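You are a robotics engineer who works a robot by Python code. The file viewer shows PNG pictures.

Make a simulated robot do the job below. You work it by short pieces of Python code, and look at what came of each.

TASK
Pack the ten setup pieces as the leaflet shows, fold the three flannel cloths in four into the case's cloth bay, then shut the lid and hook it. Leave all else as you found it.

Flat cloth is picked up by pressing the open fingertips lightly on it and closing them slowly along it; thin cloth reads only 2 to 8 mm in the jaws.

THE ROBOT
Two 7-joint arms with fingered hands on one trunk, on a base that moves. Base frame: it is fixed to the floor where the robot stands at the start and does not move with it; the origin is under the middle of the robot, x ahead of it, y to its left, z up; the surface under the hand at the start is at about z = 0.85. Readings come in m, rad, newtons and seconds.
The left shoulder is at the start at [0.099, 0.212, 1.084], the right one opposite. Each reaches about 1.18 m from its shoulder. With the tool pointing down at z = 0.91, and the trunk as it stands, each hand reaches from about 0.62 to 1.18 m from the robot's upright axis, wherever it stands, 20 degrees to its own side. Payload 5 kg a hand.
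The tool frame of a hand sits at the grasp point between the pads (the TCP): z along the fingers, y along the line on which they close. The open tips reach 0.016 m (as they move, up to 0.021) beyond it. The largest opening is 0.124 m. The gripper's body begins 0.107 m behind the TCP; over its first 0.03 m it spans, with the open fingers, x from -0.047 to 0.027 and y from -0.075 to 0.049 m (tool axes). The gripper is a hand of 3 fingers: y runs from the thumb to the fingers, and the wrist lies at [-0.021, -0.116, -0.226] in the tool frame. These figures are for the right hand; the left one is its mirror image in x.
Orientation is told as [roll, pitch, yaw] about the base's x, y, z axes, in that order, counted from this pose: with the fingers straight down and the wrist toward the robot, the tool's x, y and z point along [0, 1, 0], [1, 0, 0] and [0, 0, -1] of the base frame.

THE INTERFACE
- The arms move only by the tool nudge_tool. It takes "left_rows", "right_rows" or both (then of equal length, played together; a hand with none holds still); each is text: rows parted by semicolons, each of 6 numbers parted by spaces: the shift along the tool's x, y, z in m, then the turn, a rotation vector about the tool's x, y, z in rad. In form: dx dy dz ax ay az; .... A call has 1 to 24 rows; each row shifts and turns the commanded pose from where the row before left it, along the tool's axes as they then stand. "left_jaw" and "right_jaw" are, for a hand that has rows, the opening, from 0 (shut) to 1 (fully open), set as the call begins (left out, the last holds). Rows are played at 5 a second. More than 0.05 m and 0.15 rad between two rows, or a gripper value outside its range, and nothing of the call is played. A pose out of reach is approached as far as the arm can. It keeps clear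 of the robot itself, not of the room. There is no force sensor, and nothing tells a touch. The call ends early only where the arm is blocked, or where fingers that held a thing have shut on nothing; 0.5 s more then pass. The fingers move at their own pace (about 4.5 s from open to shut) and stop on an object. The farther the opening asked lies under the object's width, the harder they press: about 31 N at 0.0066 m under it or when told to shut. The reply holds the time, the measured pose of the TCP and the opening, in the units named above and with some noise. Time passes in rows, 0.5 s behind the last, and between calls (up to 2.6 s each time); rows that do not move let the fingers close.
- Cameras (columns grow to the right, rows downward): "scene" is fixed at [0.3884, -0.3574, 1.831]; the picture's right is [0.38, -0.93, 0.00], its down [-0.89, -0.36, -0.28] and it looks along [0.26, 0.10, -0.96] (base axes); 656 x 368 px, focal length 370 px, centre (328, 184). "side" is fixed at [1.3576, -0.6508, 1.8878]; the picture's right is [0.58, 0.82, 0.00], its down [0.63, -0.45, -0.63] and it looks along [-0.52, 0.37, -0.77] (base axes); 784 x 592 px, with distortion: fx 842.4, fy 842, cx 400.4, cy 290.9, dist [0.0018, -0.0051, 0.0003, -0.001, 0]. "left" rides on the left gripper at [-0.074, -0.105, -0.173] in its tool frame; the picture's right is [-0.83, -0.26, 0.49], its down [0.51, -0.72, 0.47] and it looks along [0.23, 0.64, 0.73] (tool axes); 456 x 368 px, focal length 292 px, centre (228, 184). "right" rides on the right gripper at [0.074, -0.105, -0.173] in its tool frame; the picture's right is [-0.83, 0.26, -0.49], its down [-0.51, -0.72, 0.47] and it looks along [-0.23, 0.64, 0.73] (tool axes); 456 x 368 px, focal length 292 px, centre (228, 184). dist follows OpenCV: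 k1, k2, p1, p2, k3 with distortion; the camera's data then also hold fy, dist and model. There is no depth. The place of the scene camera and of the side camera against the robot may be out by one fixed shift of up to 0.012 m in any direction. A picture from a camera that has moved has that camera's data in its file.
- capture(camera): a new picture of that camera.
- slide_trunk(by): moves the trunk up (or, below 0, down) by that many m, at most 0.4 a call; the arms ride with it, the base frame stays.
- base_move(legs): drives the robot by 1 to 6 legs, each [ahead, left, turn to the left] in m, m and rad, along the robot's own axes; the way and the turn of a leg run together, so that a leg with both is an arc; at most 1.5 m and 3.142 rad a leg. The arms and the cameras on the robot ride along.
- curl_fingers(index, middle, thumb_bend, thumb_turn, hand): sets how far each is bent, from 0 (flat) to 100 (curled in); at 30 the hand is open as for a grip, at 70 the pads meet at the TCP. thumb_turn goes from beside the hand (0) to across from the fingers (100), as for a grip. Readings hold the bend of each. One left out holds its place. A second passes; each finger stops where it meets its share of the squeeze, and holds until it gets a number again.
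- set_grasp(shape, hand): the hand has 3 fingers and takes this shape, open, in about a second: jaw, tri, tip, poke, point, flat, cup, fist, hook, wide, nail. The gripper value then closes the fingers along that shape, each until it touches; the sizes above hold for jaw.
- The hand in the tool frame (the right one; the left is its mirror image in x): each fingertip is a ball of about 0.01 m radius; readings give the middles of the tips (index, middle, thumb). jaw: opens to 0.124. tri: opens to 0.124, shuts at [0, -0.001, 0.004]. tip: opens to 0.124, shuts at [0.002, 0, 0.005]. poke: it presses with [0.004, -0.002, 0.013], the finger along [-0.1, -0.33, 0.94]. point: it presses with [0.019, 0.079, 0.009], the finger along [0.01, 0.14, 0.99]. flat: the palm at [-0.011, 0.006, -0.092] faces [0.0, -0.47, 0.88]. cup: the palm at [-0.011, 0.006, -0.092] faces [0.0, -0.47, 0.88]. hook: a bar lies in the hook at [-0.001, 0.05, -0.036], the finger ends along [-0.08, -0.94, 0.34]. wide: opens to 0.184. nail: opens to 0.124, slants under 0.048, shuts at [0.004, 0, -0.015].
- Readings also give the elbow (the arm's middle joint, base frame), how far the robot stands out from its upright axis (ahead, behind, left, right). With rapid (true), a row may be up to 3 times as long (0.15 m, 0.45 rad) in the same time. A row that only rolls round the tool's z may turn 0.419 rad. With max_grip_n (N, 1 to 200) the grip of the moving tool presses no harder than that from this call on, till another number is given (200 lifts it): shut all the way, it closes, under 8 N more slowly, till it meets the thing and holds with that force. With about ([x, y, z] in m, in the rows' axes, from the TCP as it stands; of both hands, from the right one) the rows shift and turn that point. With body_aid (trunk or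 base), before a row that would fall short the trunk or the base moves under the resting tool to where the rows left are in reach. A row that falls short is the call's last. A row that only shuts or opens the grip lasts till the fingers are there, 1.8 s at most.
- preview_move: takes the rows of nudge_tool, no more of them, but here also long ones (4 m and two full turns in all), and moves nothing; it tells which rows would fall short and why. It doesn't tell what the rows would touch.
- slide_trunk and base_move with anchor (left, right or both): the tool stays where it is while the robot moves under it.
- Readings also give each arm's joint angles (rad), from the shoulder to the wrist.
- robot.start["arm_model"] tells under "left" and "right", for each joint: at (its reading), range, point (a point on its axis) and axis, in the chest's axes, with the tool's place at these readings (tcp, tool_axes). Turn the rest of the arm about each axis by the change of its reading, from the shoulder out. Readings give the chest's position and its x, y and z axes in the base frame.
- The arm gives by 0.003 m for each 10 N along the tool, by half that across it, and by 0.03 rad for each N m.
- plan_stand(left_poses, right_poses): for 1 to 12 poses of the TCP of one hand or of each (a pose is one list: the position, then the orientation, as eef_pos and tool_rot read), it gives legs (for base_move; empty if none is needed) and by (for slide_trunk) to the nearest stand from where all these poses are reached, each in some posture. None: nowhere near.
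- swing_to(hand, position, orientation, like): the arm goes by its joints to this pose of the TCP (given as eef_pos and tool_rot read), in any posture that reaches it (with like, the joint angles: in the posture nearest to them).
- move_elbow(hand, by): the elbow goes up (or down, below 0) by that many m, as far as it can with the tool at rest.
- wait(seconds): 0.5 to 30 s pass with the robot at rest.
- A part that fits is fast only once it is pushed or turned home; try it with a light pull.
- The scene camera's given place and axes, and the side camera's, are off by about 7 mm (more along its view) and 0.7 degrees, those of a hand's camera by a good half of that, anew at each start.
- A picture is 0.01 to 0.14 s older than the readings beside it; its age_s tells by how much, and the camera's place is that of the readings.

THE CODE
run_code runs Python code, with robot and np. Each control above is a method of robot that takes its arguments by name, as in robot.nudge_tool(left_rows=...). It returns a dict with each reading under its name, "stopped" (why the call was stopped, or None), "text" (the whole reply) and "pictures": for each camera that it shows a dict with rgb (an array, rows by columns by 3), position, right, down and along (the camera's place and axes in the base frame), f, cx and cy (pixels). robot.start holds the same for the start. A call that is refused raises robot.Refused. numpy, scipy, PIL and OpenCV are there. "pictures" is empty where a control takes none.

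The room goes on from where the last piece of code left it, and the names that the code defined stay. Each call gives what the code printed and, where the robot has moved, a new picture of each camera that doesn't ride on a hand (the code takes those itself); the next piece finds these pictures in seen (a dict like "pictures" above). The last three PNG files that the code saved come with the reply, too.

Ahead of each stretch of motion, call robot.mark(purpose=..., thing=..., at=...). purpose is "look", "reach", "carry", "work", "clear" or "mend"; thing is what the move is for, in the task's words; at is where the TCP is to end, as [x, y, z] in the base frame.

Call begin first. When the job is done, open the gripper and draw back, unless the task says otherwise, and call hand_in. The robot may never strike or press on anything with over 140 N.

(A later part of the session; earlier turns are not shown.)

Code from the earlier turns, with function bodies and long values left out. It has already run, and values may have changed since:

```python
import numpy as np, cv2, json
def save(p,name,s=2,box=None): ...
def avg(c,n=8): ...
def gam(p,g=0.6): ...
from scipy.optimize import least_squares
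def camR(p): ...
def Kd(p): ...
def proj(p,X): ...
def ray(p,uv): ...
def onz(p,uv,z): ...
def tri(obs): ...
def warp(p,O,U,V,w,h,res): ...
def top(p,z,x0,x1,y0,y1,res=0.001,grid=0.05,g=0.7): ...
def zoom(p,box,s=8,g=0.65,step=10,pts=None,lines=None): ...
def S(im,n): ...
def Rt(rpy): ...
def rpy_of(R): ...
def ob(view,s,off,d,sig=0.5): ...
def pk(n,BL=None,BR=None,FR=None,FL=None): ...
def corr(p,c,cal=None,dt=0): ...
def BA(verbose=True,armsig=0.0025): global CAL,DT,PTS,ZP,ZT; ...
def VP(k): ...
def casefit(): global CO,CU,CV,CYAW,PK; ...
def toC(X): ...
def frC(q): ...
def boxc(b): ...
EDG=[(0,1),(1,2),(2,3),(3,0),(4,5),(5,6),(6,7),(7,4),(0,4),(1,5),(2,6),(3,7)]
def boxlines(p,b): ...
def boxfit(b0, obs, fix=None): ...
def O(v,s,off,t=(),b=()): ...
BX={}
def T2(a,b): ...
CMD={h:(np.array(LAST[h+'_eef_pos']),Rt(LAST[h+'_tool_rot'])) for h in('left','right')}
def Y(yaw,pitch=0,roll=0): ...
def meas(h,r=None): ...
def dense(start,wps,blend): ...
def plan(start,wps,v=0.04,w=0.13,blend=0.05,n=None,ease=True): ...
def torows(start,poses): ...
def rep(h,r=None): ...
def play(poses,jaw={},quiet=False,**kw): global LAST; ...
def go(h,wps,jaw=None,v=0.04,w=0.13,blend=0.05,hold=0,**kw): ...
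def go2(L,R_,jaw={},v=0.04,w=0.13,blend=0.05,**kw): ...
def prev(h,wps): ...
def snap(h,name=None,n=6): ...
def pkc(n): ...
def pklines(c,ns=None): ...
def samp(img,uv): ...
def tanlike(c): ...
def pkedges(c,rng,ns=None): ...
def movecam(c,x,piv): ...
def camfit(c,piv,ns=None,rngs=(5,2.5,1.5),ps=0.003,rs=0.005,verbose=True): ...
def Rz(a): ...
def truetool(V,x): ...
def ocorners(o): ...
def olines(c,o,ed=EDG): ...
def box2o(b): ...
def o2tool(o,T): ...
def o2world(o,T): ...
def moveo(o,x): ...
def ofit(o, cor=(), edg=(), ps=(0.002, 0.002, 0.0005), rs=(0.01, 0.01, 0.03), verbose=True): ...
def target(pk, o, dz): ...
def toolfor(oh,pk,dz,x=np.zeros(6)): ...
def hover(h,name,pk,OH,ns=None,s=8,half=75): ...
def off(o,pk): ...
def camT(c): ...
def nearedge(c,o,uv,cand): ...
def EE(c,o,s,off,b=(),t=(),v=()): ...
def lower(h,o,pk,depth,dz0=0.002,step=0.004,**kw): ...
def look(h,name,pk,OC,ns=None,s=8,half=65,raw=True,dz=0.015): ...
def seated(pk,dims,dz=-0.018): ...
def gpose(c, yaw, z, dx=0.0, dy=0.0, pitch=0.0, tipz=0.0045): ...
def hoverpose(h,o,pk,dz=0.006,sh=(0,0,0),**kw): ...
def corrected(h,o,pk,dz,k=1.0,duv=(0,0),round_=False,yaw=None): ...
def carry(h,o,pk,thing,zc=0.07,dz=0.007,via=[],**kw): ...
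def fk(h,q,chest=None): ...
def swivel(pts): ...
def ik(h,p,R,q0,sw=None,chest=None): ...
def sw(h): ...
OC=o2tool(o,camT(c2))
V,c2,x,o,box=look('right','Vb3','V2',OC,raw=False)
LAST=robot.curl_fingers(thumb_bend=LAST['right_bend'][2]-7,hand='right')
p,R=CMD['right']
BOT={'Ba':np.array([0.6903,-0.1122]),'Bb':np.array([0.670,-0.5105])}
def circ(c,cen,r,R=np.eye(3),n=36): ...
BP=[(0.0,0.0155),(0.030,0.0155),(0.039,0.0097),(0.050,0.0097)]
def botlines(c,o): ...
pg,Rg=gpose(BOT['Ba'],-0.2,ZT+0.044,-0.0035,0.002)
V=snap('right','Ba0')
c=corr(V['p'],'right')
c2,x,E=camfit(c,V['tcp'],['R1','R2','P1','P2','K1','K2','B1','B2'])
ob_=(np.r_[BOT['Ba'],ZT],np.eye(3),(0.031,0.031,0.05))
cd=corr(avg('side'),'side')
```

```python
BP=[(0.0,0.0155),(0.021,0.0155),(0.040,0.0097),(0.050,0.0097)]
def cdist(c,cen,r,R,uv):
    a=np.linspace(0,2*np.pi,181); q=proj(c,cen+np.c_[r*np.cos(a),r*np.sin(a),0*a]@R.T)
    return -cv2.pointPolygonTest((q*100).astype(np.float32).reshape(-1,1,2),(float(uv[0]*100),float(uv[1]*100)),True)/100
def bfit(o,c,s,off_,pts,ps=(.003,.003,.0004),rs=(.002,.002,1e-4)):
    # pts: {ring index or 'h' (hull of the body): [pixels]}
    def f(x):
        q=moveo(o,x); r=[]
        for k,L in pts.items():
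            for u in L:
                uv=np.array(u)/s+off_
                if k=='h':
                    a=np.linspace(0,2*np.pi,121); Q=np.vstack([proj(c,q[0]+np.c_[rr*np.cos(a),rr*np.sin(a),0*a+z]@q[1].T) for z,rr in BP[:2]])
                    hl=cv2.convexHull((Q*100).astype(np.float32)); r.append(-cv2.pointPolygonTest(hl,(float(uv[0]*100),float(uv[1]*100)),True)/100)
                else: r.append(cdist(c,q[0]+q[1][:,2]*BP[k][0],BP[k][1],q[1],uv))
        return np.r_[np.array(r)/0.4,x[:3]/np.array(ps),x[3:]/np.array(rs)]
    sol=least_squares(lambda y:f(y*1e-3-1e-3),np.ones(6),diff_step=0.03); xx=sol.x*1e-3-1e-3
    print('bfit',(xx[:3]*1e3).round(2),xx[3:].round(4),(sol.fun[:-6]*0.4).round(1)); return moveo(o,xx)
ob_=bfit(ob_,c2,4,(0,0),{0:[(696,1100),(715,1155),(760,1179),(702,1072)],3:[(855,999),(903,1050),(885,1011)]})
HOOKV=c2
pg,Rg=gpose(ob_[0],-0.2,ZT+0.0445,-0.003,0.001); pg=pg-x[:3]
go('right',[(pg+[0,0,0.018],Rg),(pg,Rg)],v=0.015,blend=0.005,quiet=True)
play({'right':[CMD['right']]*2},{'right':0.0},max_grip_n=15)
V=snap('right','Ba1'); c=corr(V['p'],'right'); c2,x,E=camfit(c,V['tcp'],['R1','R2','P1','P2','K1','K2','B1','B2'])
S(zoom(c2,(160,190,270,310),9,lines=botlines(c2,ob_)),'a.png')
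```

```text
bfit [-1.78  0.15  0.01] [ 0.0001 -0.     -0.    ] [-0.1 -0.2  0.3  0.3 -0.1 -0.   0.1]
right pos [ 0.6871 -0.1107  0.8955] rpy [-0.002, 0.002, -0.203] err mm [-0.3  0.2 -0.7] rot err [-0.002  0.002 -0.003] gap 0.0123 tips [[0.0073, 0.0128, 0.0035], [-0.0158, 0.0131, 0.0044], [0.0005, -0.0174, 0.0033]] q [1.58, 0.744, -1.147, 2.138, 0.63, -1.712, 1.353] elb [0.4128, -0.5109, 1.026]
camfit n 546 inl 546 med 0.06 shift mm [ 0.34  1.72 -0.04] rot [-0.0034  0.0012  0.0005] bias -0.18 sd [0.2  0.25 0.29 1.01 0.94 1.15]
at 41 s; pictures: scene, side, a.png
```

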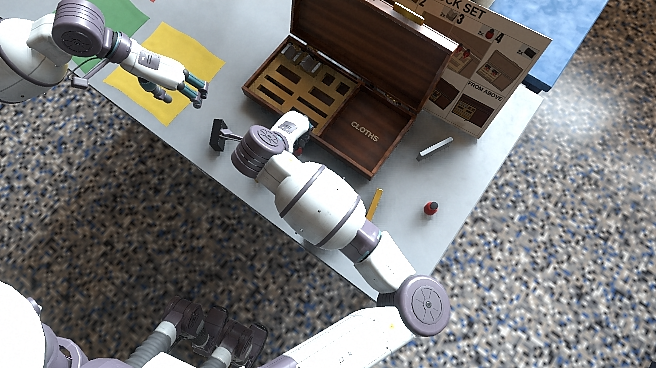

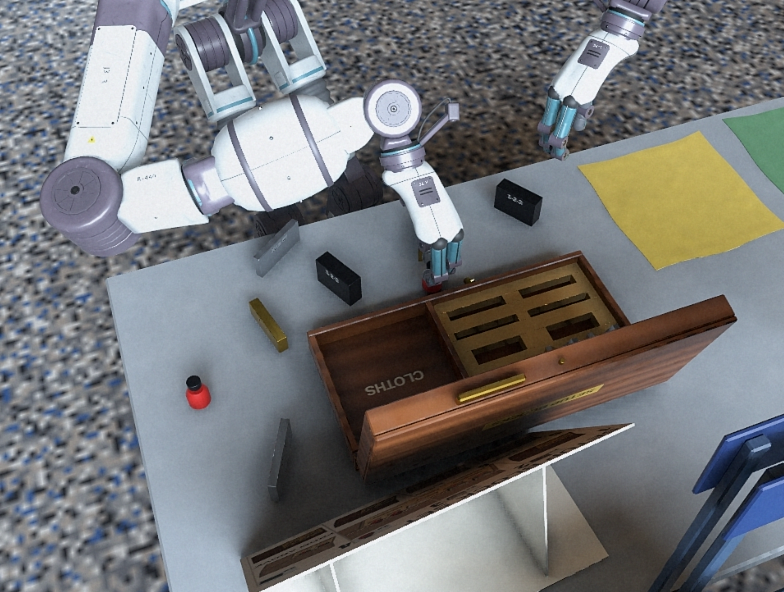

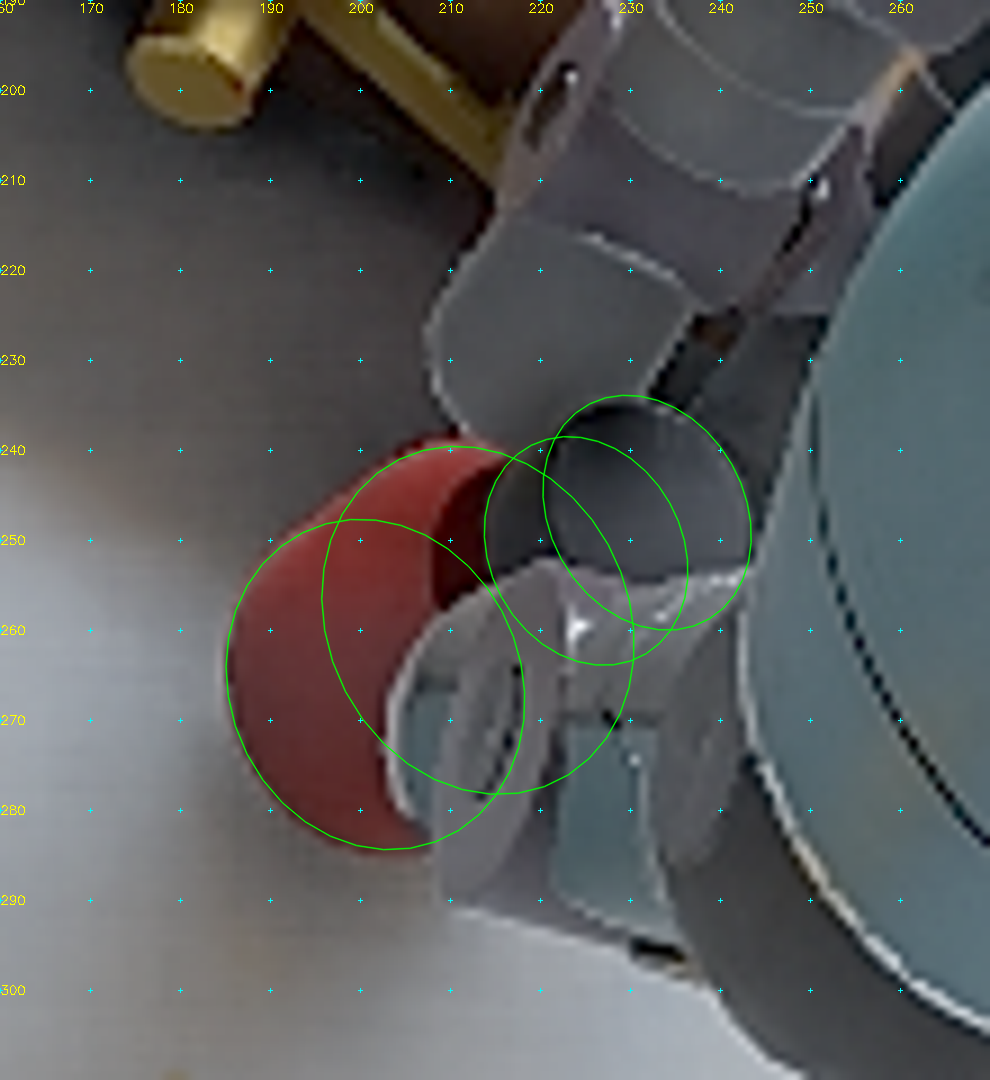

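```python
ob_=bfit(ob_,c2,9,(160,190),{0:[(224,665),(258,785),(385,855),(250,575)],'h':[(340,490)],3:[(628,402),(565,430),(710,440)]},rs=(.01,.01,1e-4))
OC=o2tool(ob_,camT(c2))
def lookb(h,name,pk,OC,ns=None,s=9,half=55):
    V=snap(h,name); c=corr(V['p'],h); c2,x,E=camfit(c,V['tcp'],ns)
    o=o2world(OC,camT(c2)); q=proj(c2,o[0]+[0,0,0.015])[0]
    box=(int(q[0]-half),int(q[1]-half),int(q[0]+half),int(q[1]+half)); print('box',box)
    S(zoom(c2,box,s,lines=botlines(c2,o)+pklines(c2,[pk]),step=0),'b.png'); off(o,pk); return V,c2,x,o,box
if carry('right',ob_,'B1','near bottle',zc=0.05,round_=True,yaw=-0.25,duv=(-0.001,0)):
    V,c2,x,o,box=lookb('right','Ba2','B1',OC,['B1','B2','K1','K2','P1','P2'])
```

```text
bfit [-0.36  0.49  0.08] [ 0.0071 -0.0042  0.    ] [-0.4  0.1  0.3 -0.   0.9 -0.2 -0.2  0.1]
to [ 0.9172 -0.113   0.9306] [-0.008  0.003 -0.25 ]
right pos [ 0.9169 -0.113   0.9314] rpy [-0.009, -0.002, -0.246] err mm [-0.3 -0.   0.8] rot err [-0.002 -0.004  0.004] gap 0.0096 tips [[0.0096, 0.0132, 0.0047], [-0.0158, 0.0131, 0.0044], [0.0002, -0.0166, 0.0032]] q [1.761, 0.501, -1.136, 1.477, 0.665, -1.501, 1.07] elb [0.496, -0.413, 1.069]
camfit n 255 inl 245 med 0.1 shift mm [1.22 0.91 1.32] rot [-0.003  -0.0019 -0.0005] bias -0.18 sd [0.24 0.14 0.2  2.37 4.41 0.64]
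box (154, 205, 264, 315)
offset from pocket (u,v,z) mm [ 0.65 -0.31  9.61] yaw deg 11.67 tilt (u,v) deg [-0.58 -0.08]
at 43 s; pictures: scene, side, b.png
```

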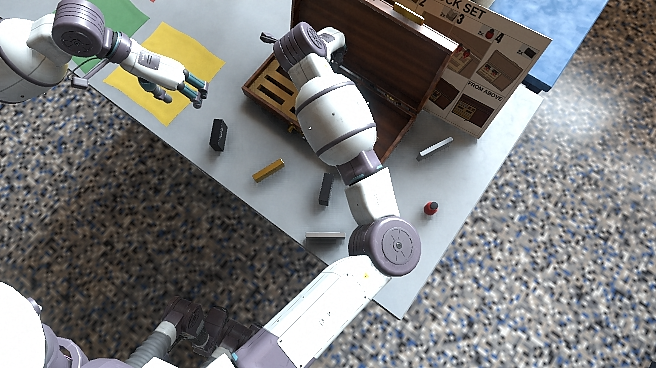

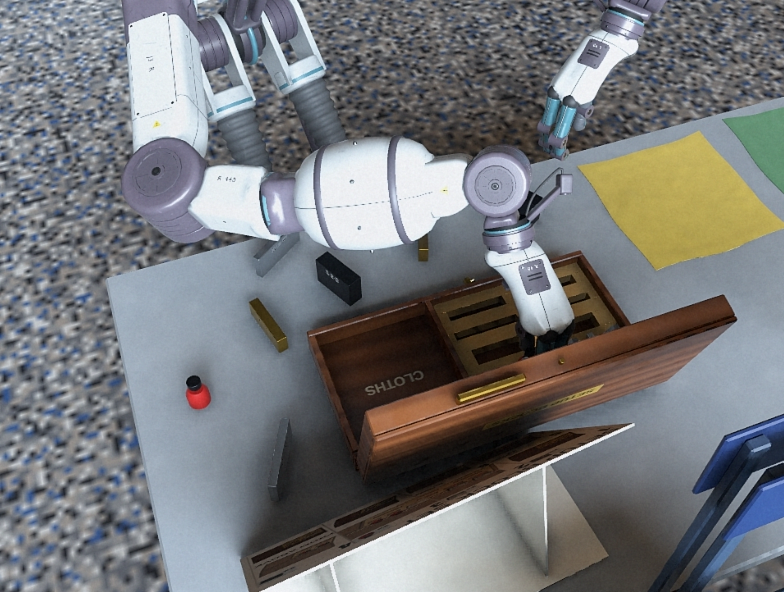

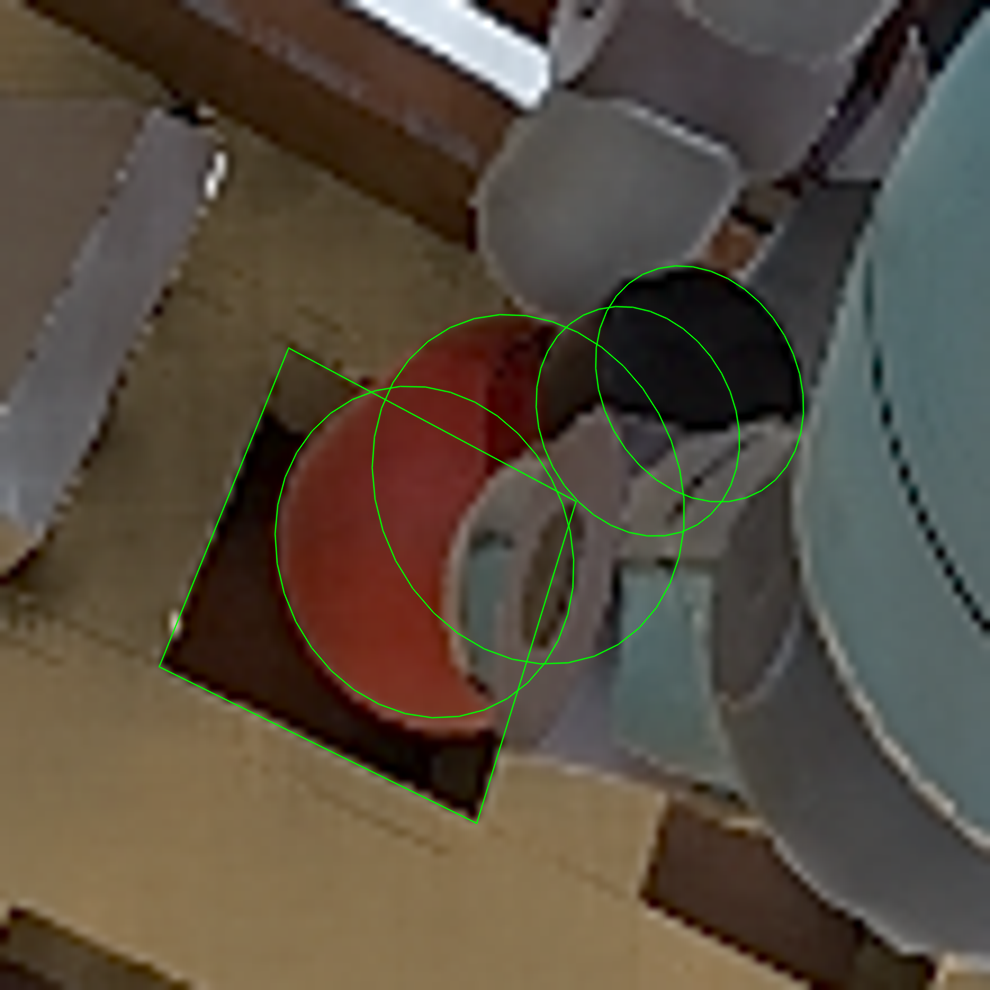

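```python
o=bfit(o,c2,9,box[:2],{0:[(280,545),(302,640),(360,706),(440,734),(490,731),(297,465)],'h':[(380,382)],3:[(680,267),(615,292),(770,310),(803,400)]},rs=(.04,.04,1e-4)); off(o,'B1')
OC=o2tool(o,camT(c2))
lower('right',o,'B1',0.014,k=0.7,round_=True,step=0.005)
V,c2,x,o,box=lookb('right','Ba3','B1',OC,['B1','B2','K1','K2','P1','P2'])
```

```text
bfit [-1.48 -0.45  0.11] [-0.0105  0.0328 -0.    ] [-0.3 -0.1 -0.   0.1  0.6  0.3  0.7 -0.3  0.1  0.3 -0.1]
offset from pocket (u,v,z) mm [-0.67 -1.11  9.72] yaw deg 11.67 tilt (u,v) deg [1.09 0.97]
right pos [ 0.9179 -0.1123  0.9077] rpy [0.007, -0.009, -0.246] err mm [0.6 0.1 0.8] rot err [0.003 0.001 0.004] gap 0.0093 tips [[0.0082, 0.0133, 0.0046], [-0.0158, 0.0131, 0.0044], [0.0002, -0.0166, 0.0032]] q [1.726, 0.506, -1.136, 1.478, 0.641, -1.463, 1.086] elb [0.4901, -0.4149, 1.054]
camfit n 260 inl 249 med 0.09 shift mm [1.47 1.11 2.22] rot [-0.0063 -0.0047 -0.0014] bias -0.18 sd [0.19 0.08 0.21 2.57 5.8  0.64]
box (155, 207, 265, 317)
offset from pocket (u,v,z) mm [  0.37   0.44 -13.12] yaw deg 11.64 tilt (u,v) deg [0.56 0.22]
at 44 s; pictures: scene, side, b.png
```

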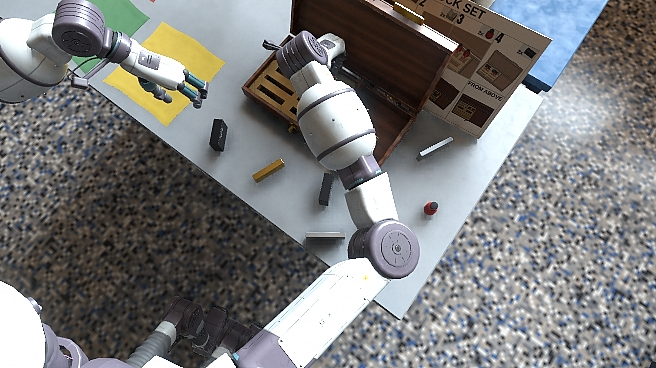

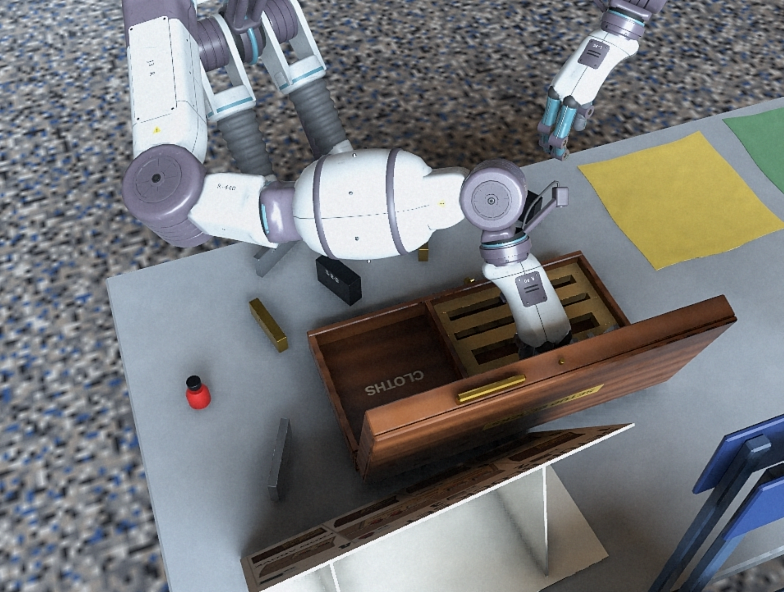

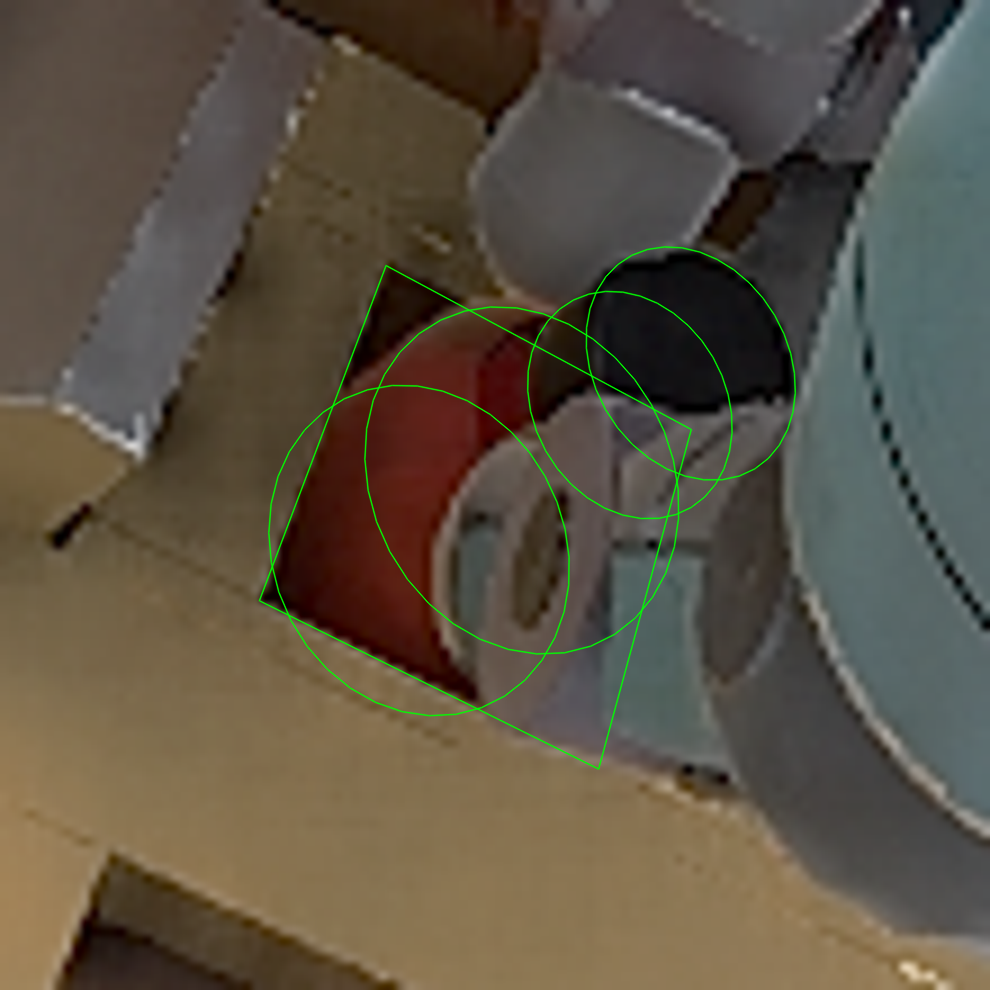

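```python
p,R=CMD['right']
robot.mark(purpose='clear',thing='near bottle',at=[float(p[0]),float(p[1]),0.95])
play({'right':[(p-[0,0,0.002],R)]*4},{'right':0.030},quiet=True); print(LAST['right_finger_gap'])
pg,Rg=gpose(BOT['Bb'],-0.25,ZT+0.044,-0.003,0.001)
robot.mark(purpose='reach',thing='far right bottle',at=[float(a) for a in pg])
go('right',[(p+[0,0,0.06],R),(pg+[0,0,0.075],Rg),(pg+[0,0,0.03],Rg)],jaw=0.034,blend=0.03); print(sw('right'))
V=snap('right','Bb0'); c=corr(V['p'],'right')
ob_=(np.r_[BOT['Bb'],ZT],np.eye(3),(0.031,0.031,0.05))
S(zoom(c,(160,210,260,310),9,lines=botlines(c,ob_)),'a.png')
cs=corr(avg('scene'),'scene'); S(zoom(cs,(270,30,370,120),9,lines=botlines(cs,(target('B1',None,-0.017),np.eye(3))),step=0),'b.png')
```

```text
0.0285
right pos [ 0.6697 -0.5077  0.9261] rpy [-0.003, -0.003, -0.246] err mm [-0.1 -0.4  0.6] rot err [-0.004 -0.002  0.004] gap 0.033 tips [[0.0094, 0.0273, 0.0047], [-0.0158, 0.0267, 0.0046], [-0.0002, -0.0286, 0.004]] q [1.412, 1.478, -0.949, 2.011, 1.0, -1.091, 0.89] elb [0.1502, -0.685, 1.1681]
-1.5586764262789587
at 49 s; pictures: scene, side, a.png, b.png
```

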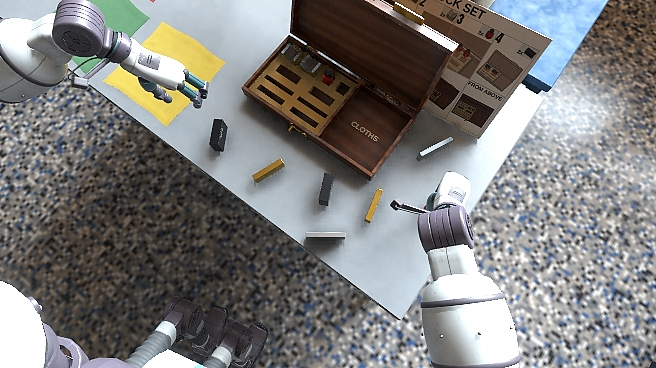

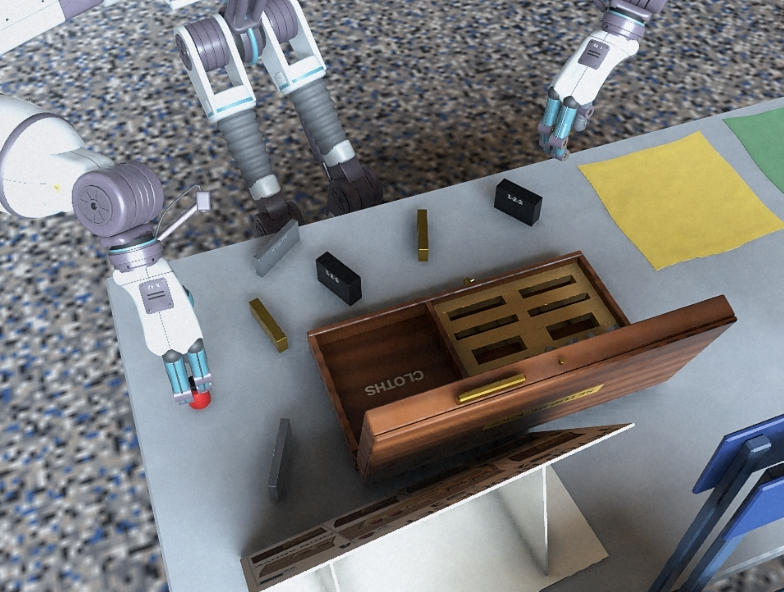

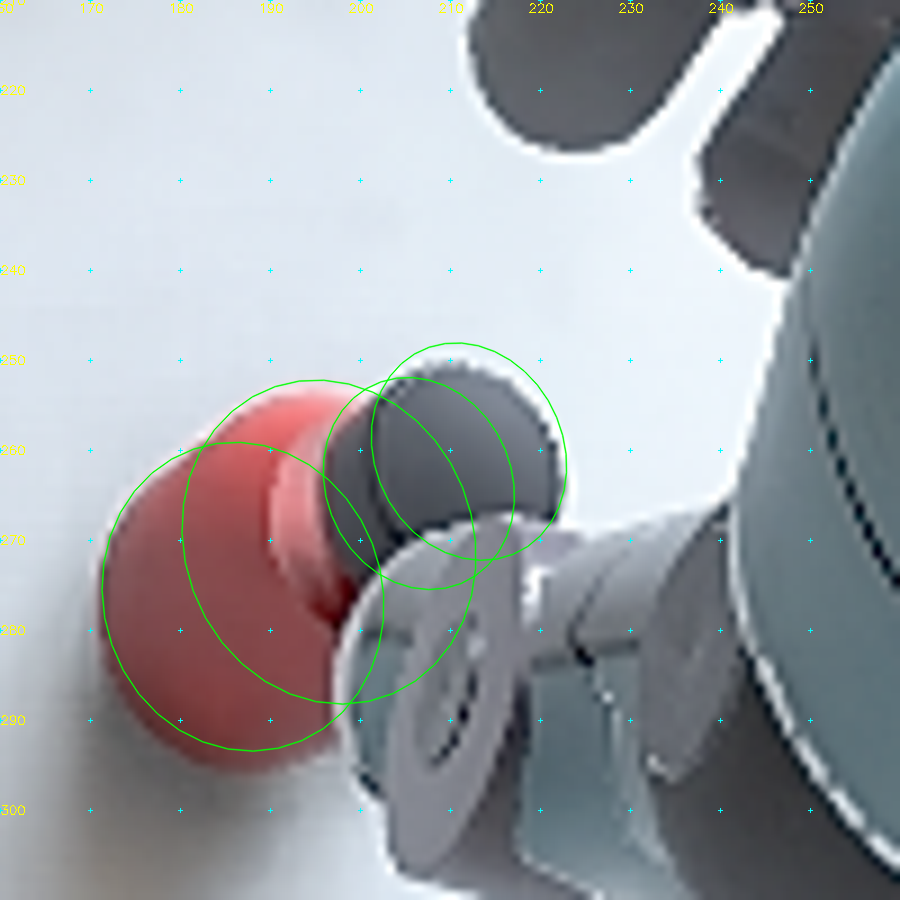

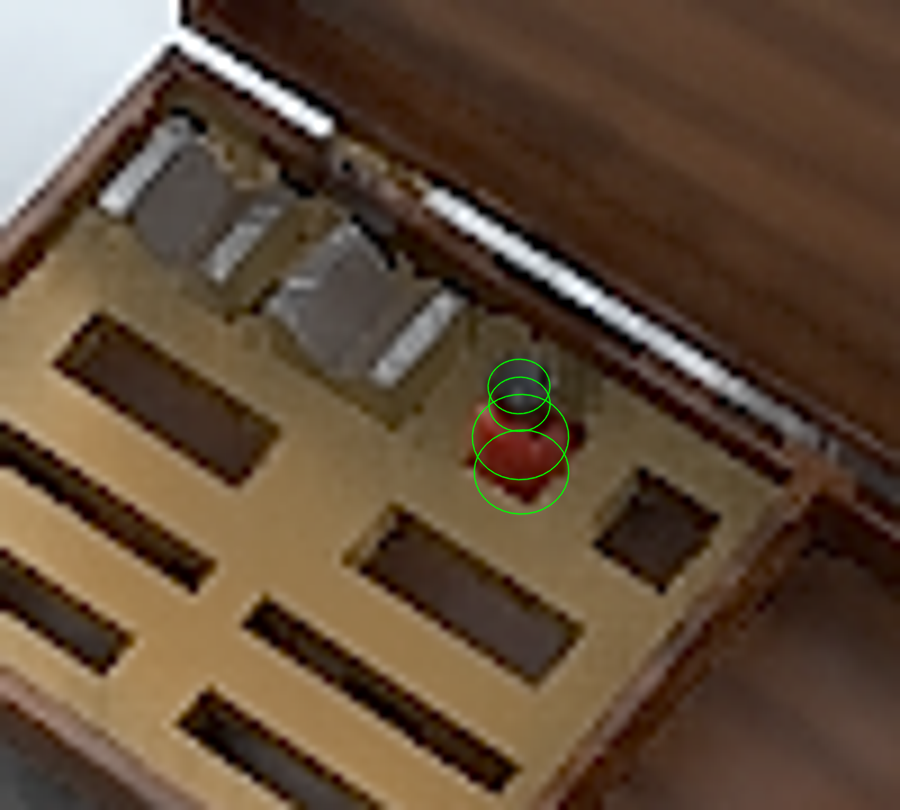

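```python
ob_=bfit(ob_,c,9,(160,210),{0:[(98,605),(130,705),(235,774),(330,752),(125,505)],3:[(445,361),(560,480),(520,391)]},ps=(.003,.003,.001))
pg,Rg=gpose(ob_[0],-0.25,ob_[0][2]+0.044,-0.0035,0.0)
go('right',[(pg+[0,0,0.018],Rg),(pg,Rg)],v=0.015,blend=0.005,quiet=True)
play({'right':[CMD['right']]*2},{'right':0.0},max_grip_n=15)
V=snap('right','Bb1'); c=corr(V['p'],'right')
S(zoom(c,(160,205,270,315),9,lines=botlines(c,ob_)),'a.png')
```

```text
bfit [-2.2   0.3   0.33] [-0.0005  0.0004 -0.    ] [-0.2 -0.4  0.2  0.9  0.7  0.3 -0.4 -0. ]
right pos [ 0.6686 -0.5072  0.8961] rpy [-0.003, -0.003, -0.246] err mm [-0.1 -0.4  0.2] rot err [-0.004 -0.002  0.004] gap 0.0096 tips [[0.0078, 0.0118, 0.0054], [-0.0158, 0.012, 0.0051], [0.0001, -0.0176, 0.0025]] q [1.37, 1.473, -0.969, 2.005, 0.953, -1.045, 0.92] elb [0.1502, -0.6851, 1.1619]
at 52 s; pictures: scene, side, a.png
```

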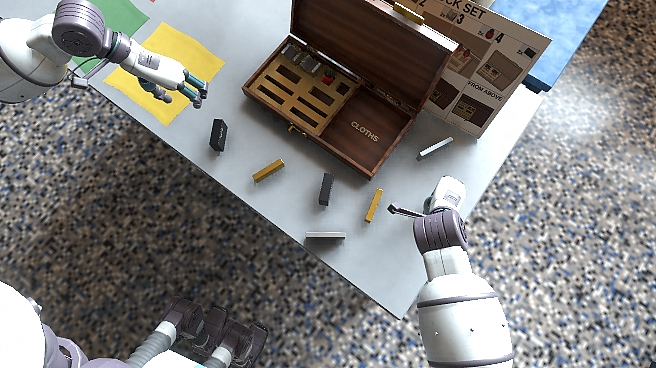

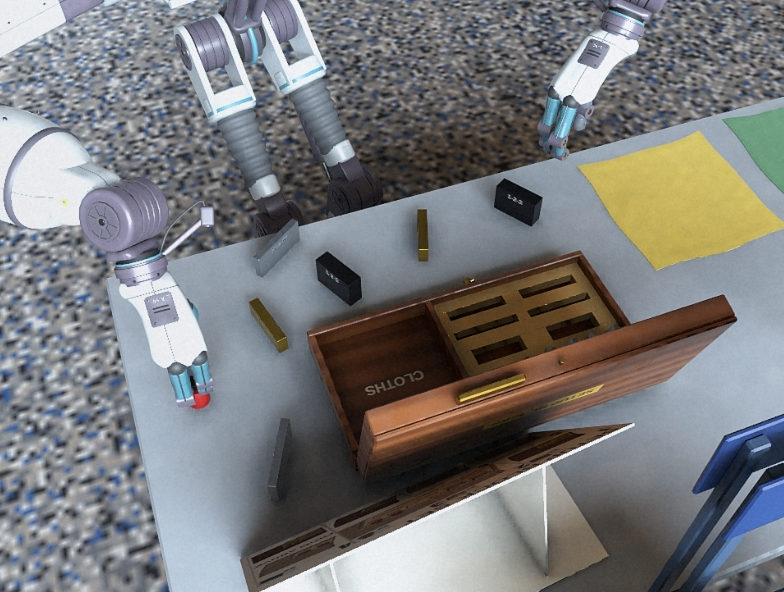

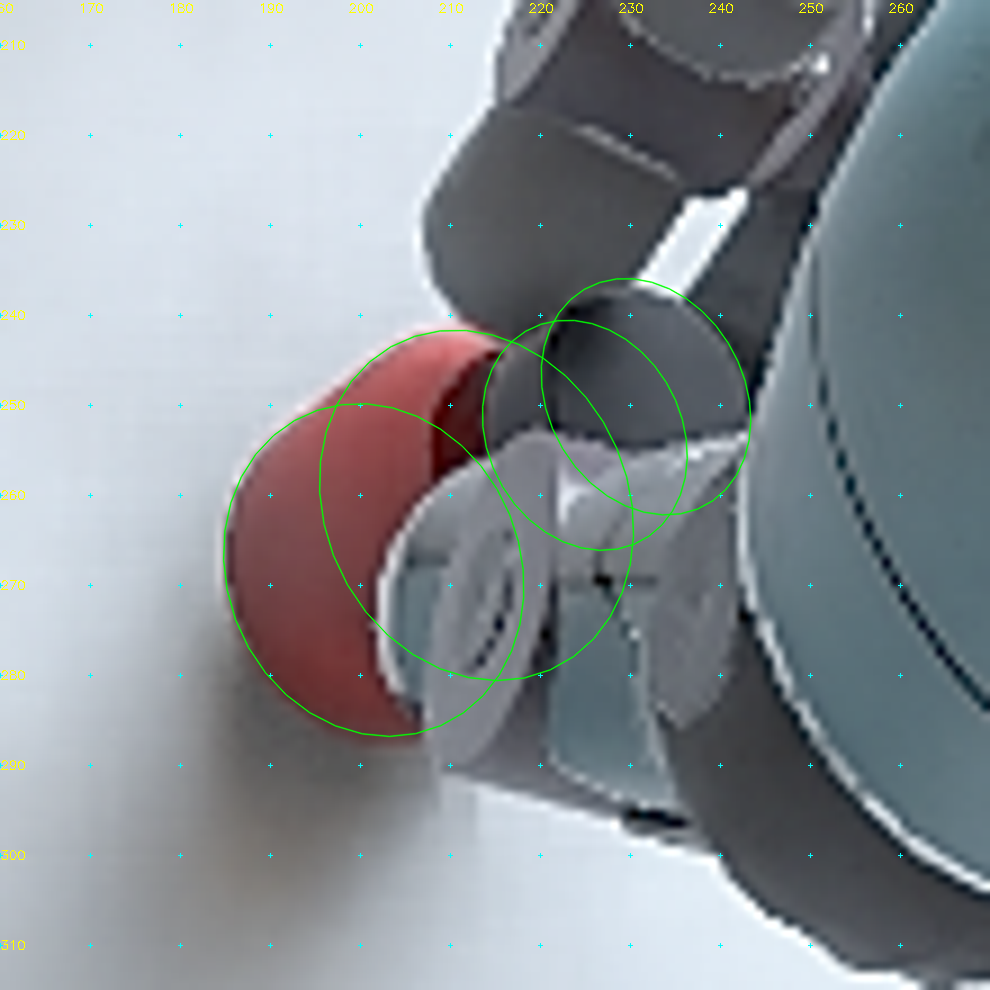

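```python
ob_=moveo(ob_,np.array([-0.0005,0,0,0,0,0]))
OC=o2tool(ob_,camT(c))
if carry('right',ob_,'B2','far right bottle',zc=0.055,dz=0.005,round_=True,yaw=-0.25,duv=(-0.001,-0.001)):
    print(sw('right')); V,c2,x,o,box=lookb('right','Bb2','B2',OC,['B2','K1','K2','P1','P2'])
```

```text
to [ 0.9058 -0.1625  0.9281] [ 0.001 -0.    -0.25 ]
right pos [ 0.9055 -0.1629  0.9287] rpy [-0.001, -0.002, -0.248] err mm [-0.3 -0.4  0.6] rot err [-0.002 -0.001  0.002] gap 0.0075 tips [[0.0091, 0.0114, 0.0056], [-0.0153, 0.0137, 0.0062], [-0.0004, -0.0166, 0.0041]] q [1.724, 0.592, -1.096, 1.538, 0.682, -1.484, 1.037] elb [0.4723, -0.452, 1.0621]
-1.1754303182890793
camfit n 212 inl 209 med 0.08 shift mm [1.   0.51 1.5 ] rot [-0.0055 -0.0018 -0.0021] bias -0.16 sd [0.22 0.19 0.22 3.41 4.23 0.92]
box (154, 208, 264, 318)
offset from pocket (u,v,z) mm [-0.42 -0.29  7.18] yaw deg 14.1 tilt (u,v) deg [-0.04  0.24]
at 55 s; pictures: scene, side, b.png
```

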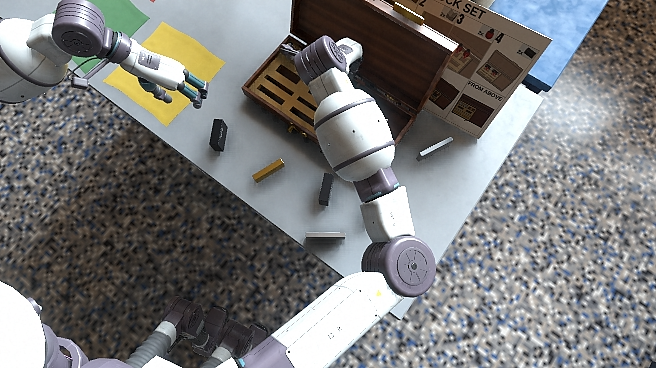

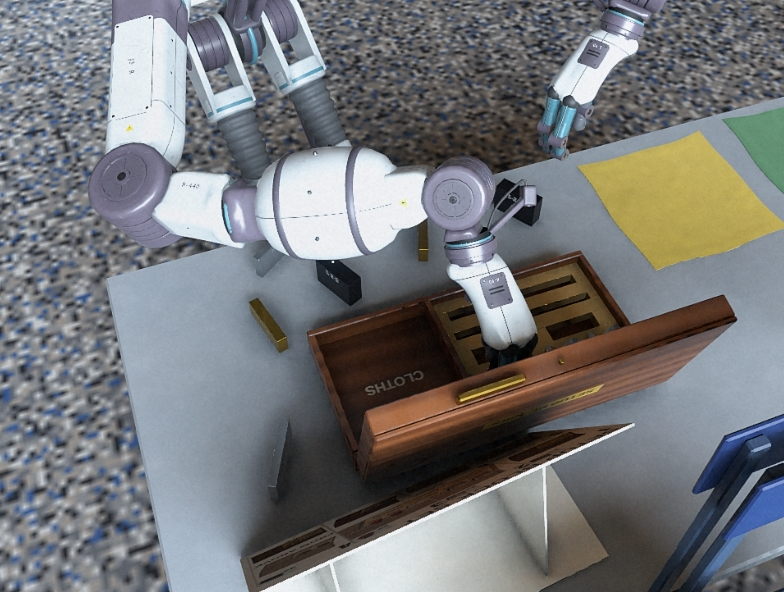

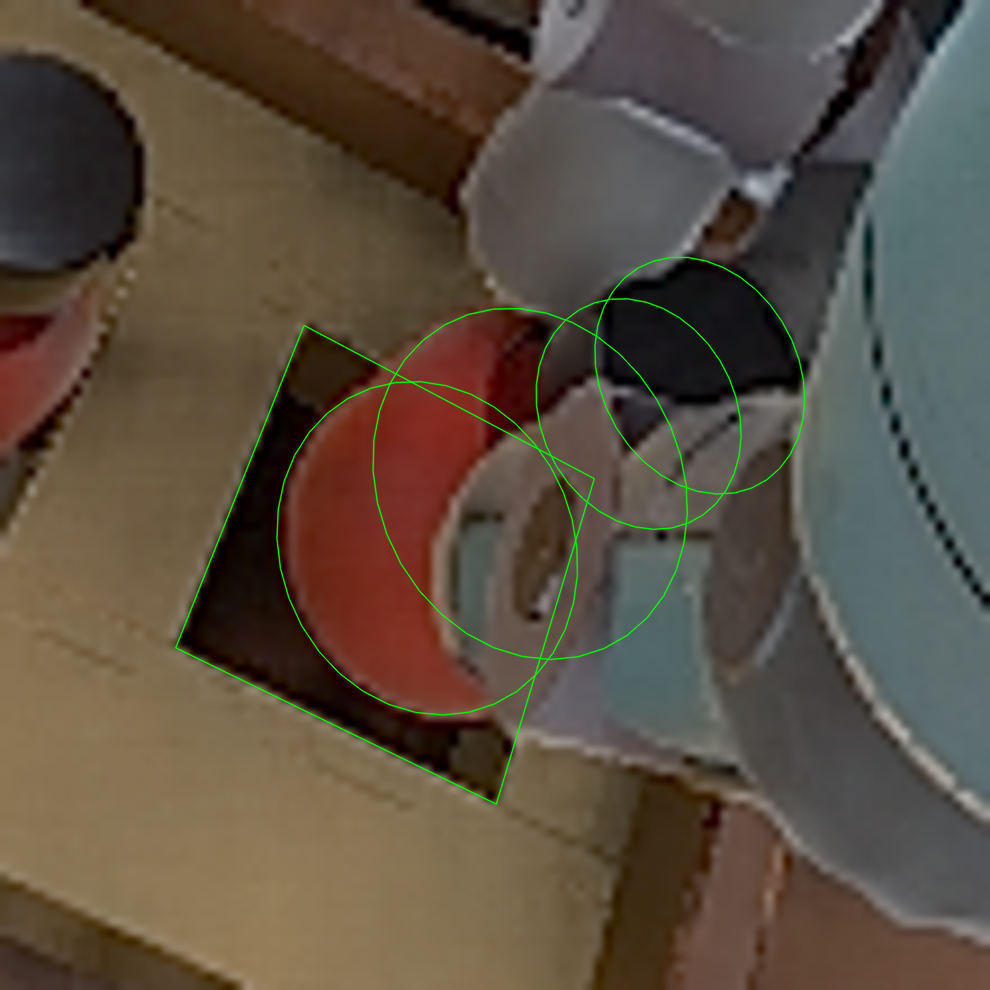

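```python
o=bfit(o,c2,9,box[:2],{0:[(286,530),(305,625),(365,692),(440,720),(485,718),(303,450)],'h':[(385,372)],3:[(690,258),(620,288),(775,302),(803,380)]},rs=(.04,.04,1e-4)); off(o,'B2')
OC=o2tool(o,camT(c2))
lower('right',o,'B2',0.015,k=0.7,round_=True,step=0.005)
V,c2,x,o,box=lookb('right','Bb3','B2',OC,['B2','K1','K2','P1','P2'],s=7)
```

```text
bfit [-0.36 -0.69  0.03] [-0.0073  0.0089  0.    ] [-0.4 -0.  -0.1  0.1  0.4  0.3  0.4 -0.1 -0.2  0.3 -0.4]
offset from pocket (u,v,z) mm [-0.61 -1.04  7.21] yaw deg 14.1 tilt (u,v) deg [0.35 0.77]
right pos [ 0.9062 -0.1621  0.9084] rpy [0.012, -0.004, -0.248] err mm [-0.2 -0.   2.5] rot err [0.002 0.    0.002] gap 0.0078 tips [[0.0091, 0.0114, 0.0056], [-0.0149, 0.0126, 0.0052], [-0.0004, -0.0166, 0.0041]] q [1.703, 0.597, -1.11, 1.534, 0.672, -1.445, 1.054] elb [0.4678, -0.4541, 1.0541]
camfit n 216 inl 211 med 0.13 shift mm [1.31 1.05 1.96] rot [-0.0083 -0.0018 -0.0021] bias -0.16 sd [0.14 0.14 0.25 3.76 4.39 1.14]
box (155, 208, 265, 318)
offset from pocket (u,v,z) mm [  0.11   0.59 -12.8 ] yaw deg 14.12 tilt (u,v) deg [0.21 0.19]
at 57 s; pictures: scene, side, b.png
```

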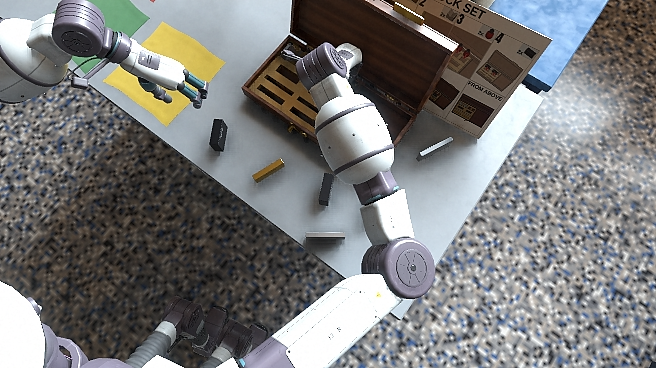

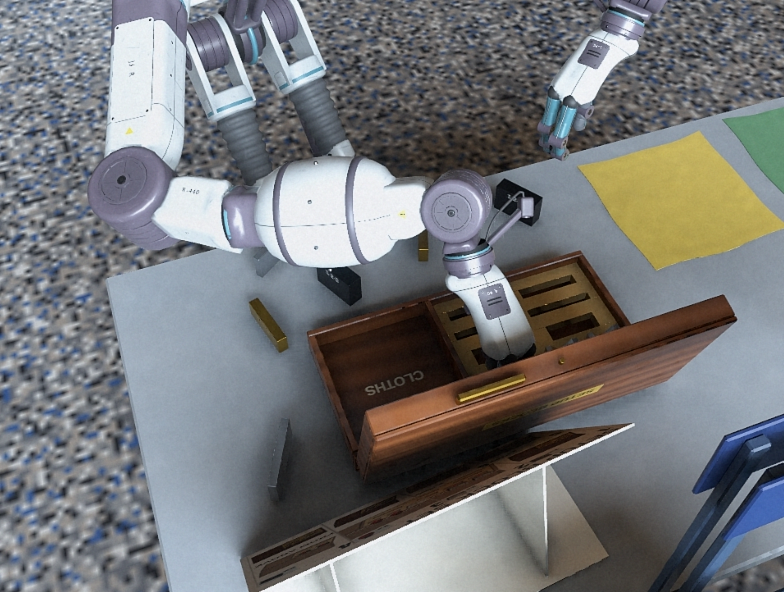

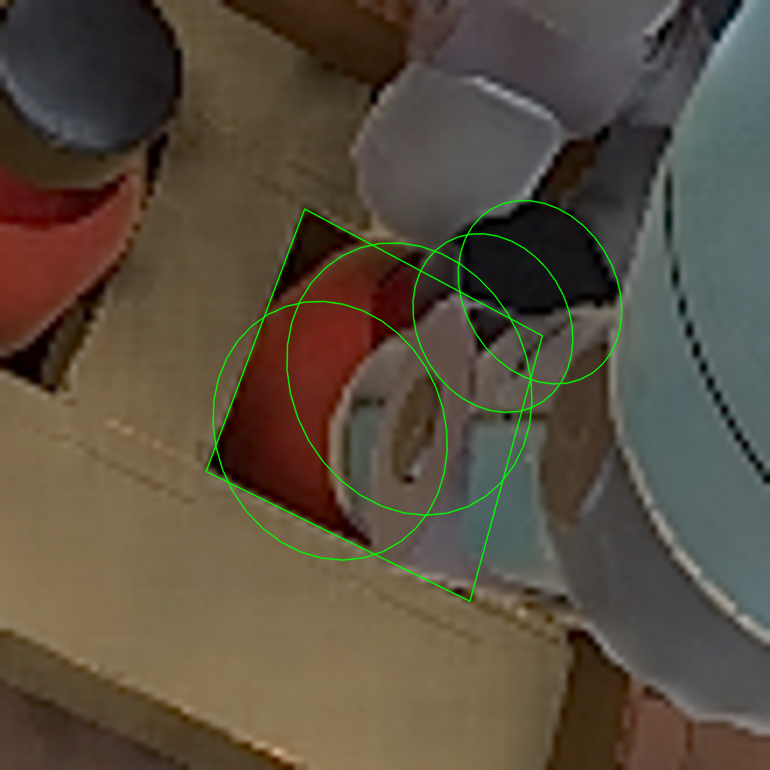

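```python
p,R=CMD['right']
robot.mark(purpose='clear',thing='far right bottle',at=[float(p[0]),float(p[1]),0.95])
play({'right':[(p,R)]*4},{'right':0.030},quiet=True,max_grip_n=200); print(LAST['right_finger_gap'])
pr,Rr=gpose(BX['Kb'],BX['Kb'][2]+np.pi/2,ZT+0.041,-0.003,-0.001)
pl,Rl=gpose(BX['Ka'],BX['Ka'][2]-np.pi/2,ZT+0.041,0.003,-0.001)
W=[(p+[0,0,0.06],R),(pr+[0,0,0.085],Rr),(pr+[0,0,0.04],Rr)]
print(prev('right',W)[:200])
robot.mark(purpose='reach',thing='1-2-3 blocks',at=[float(a) for a in pl])
rr=plan(CMD['right'],W,blend=0.03)
ll=plan(CMD['left'],[(pl+[0,0,0.07],Rl),(pl+[0,0,0.04],Rl)],v=0.02)
play({'left':[CMD['left']]*(len(rr)-len(ll))+ll,'right':rr},{'left':0.046,'right':0.044}); print(sw('left'),sw('right'))
V=snap('left','Ka0'); c=corr(V['p'],'left')
S(zoom(c,(170,170,330,330),6,lines=boxlines(c,BX['Ka'])),'a.png')
V2=snap('right','Kb0'); cr=corr(V2['p'],'right')
S(zoom(cr,(120,170,280,330),6,lines=boxlines(cr,BX['Kb'])),'b.png')
cs=corr(avg('scene'),'scene'); cd=corr(avg('side'),'side')
L=[]
for n in ['K1','K2','R1','R2']:
    X=pkc(n)-[0,0,0.016]; q=proj(cd,X); L+=[(q[i],q[(i+1)%4]) for i in range(4)]
S(zoom(cd,(440,260,620,380),6,lines=L,step=0),'c.png')
```

```text
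0.0306
every row is in reach
right fingertips at the last pose, as now bent (base frame): [[0.596, -0.214, 0.928], [0.619, -0.209, 0.928], [0.613, -0.262, 0.929]]
left pos [0.6393 0.1011 0.9334] rpy [0.002, 0.0, -1.267] err mm [-0.9  0.8  0.9] rot err [ 0.001 -0.002  0.001] gap 0.0438 tips [[-0.0089, 0.0325, 0.0052], [0.0146, 0.0323, 0.0052], [-0.0002, -0.034, 0.0042]] q [1.667, 0.922, -1.124, 2.035, 1.532, -1.14, -0.25] elb [0.3729, 0.5728, 1.0791]
right pos [ 0.6083 -0.2362  0.9329] rpy [-0.003, -0.002, 1.758] err mm [ 0.3 -0.5  0.4] rot err [ 0.003 -0.003  0.001] gap 0.0432 tips [[0.0082, 0.0311, 0.005], [-0.0153, 0.0323, 0.0054], [0.0003, -0.0331, 0.0038]] q [1.52, 1.063, -0.925, 1.922, 1.901, -1.421, -0.995] elb [0.3079, -0.616, 1.0739]
1.3072936272314846 -1.2811844685981553
at 63 s; pictures: scene, side, a.png, b.png, c.png
```

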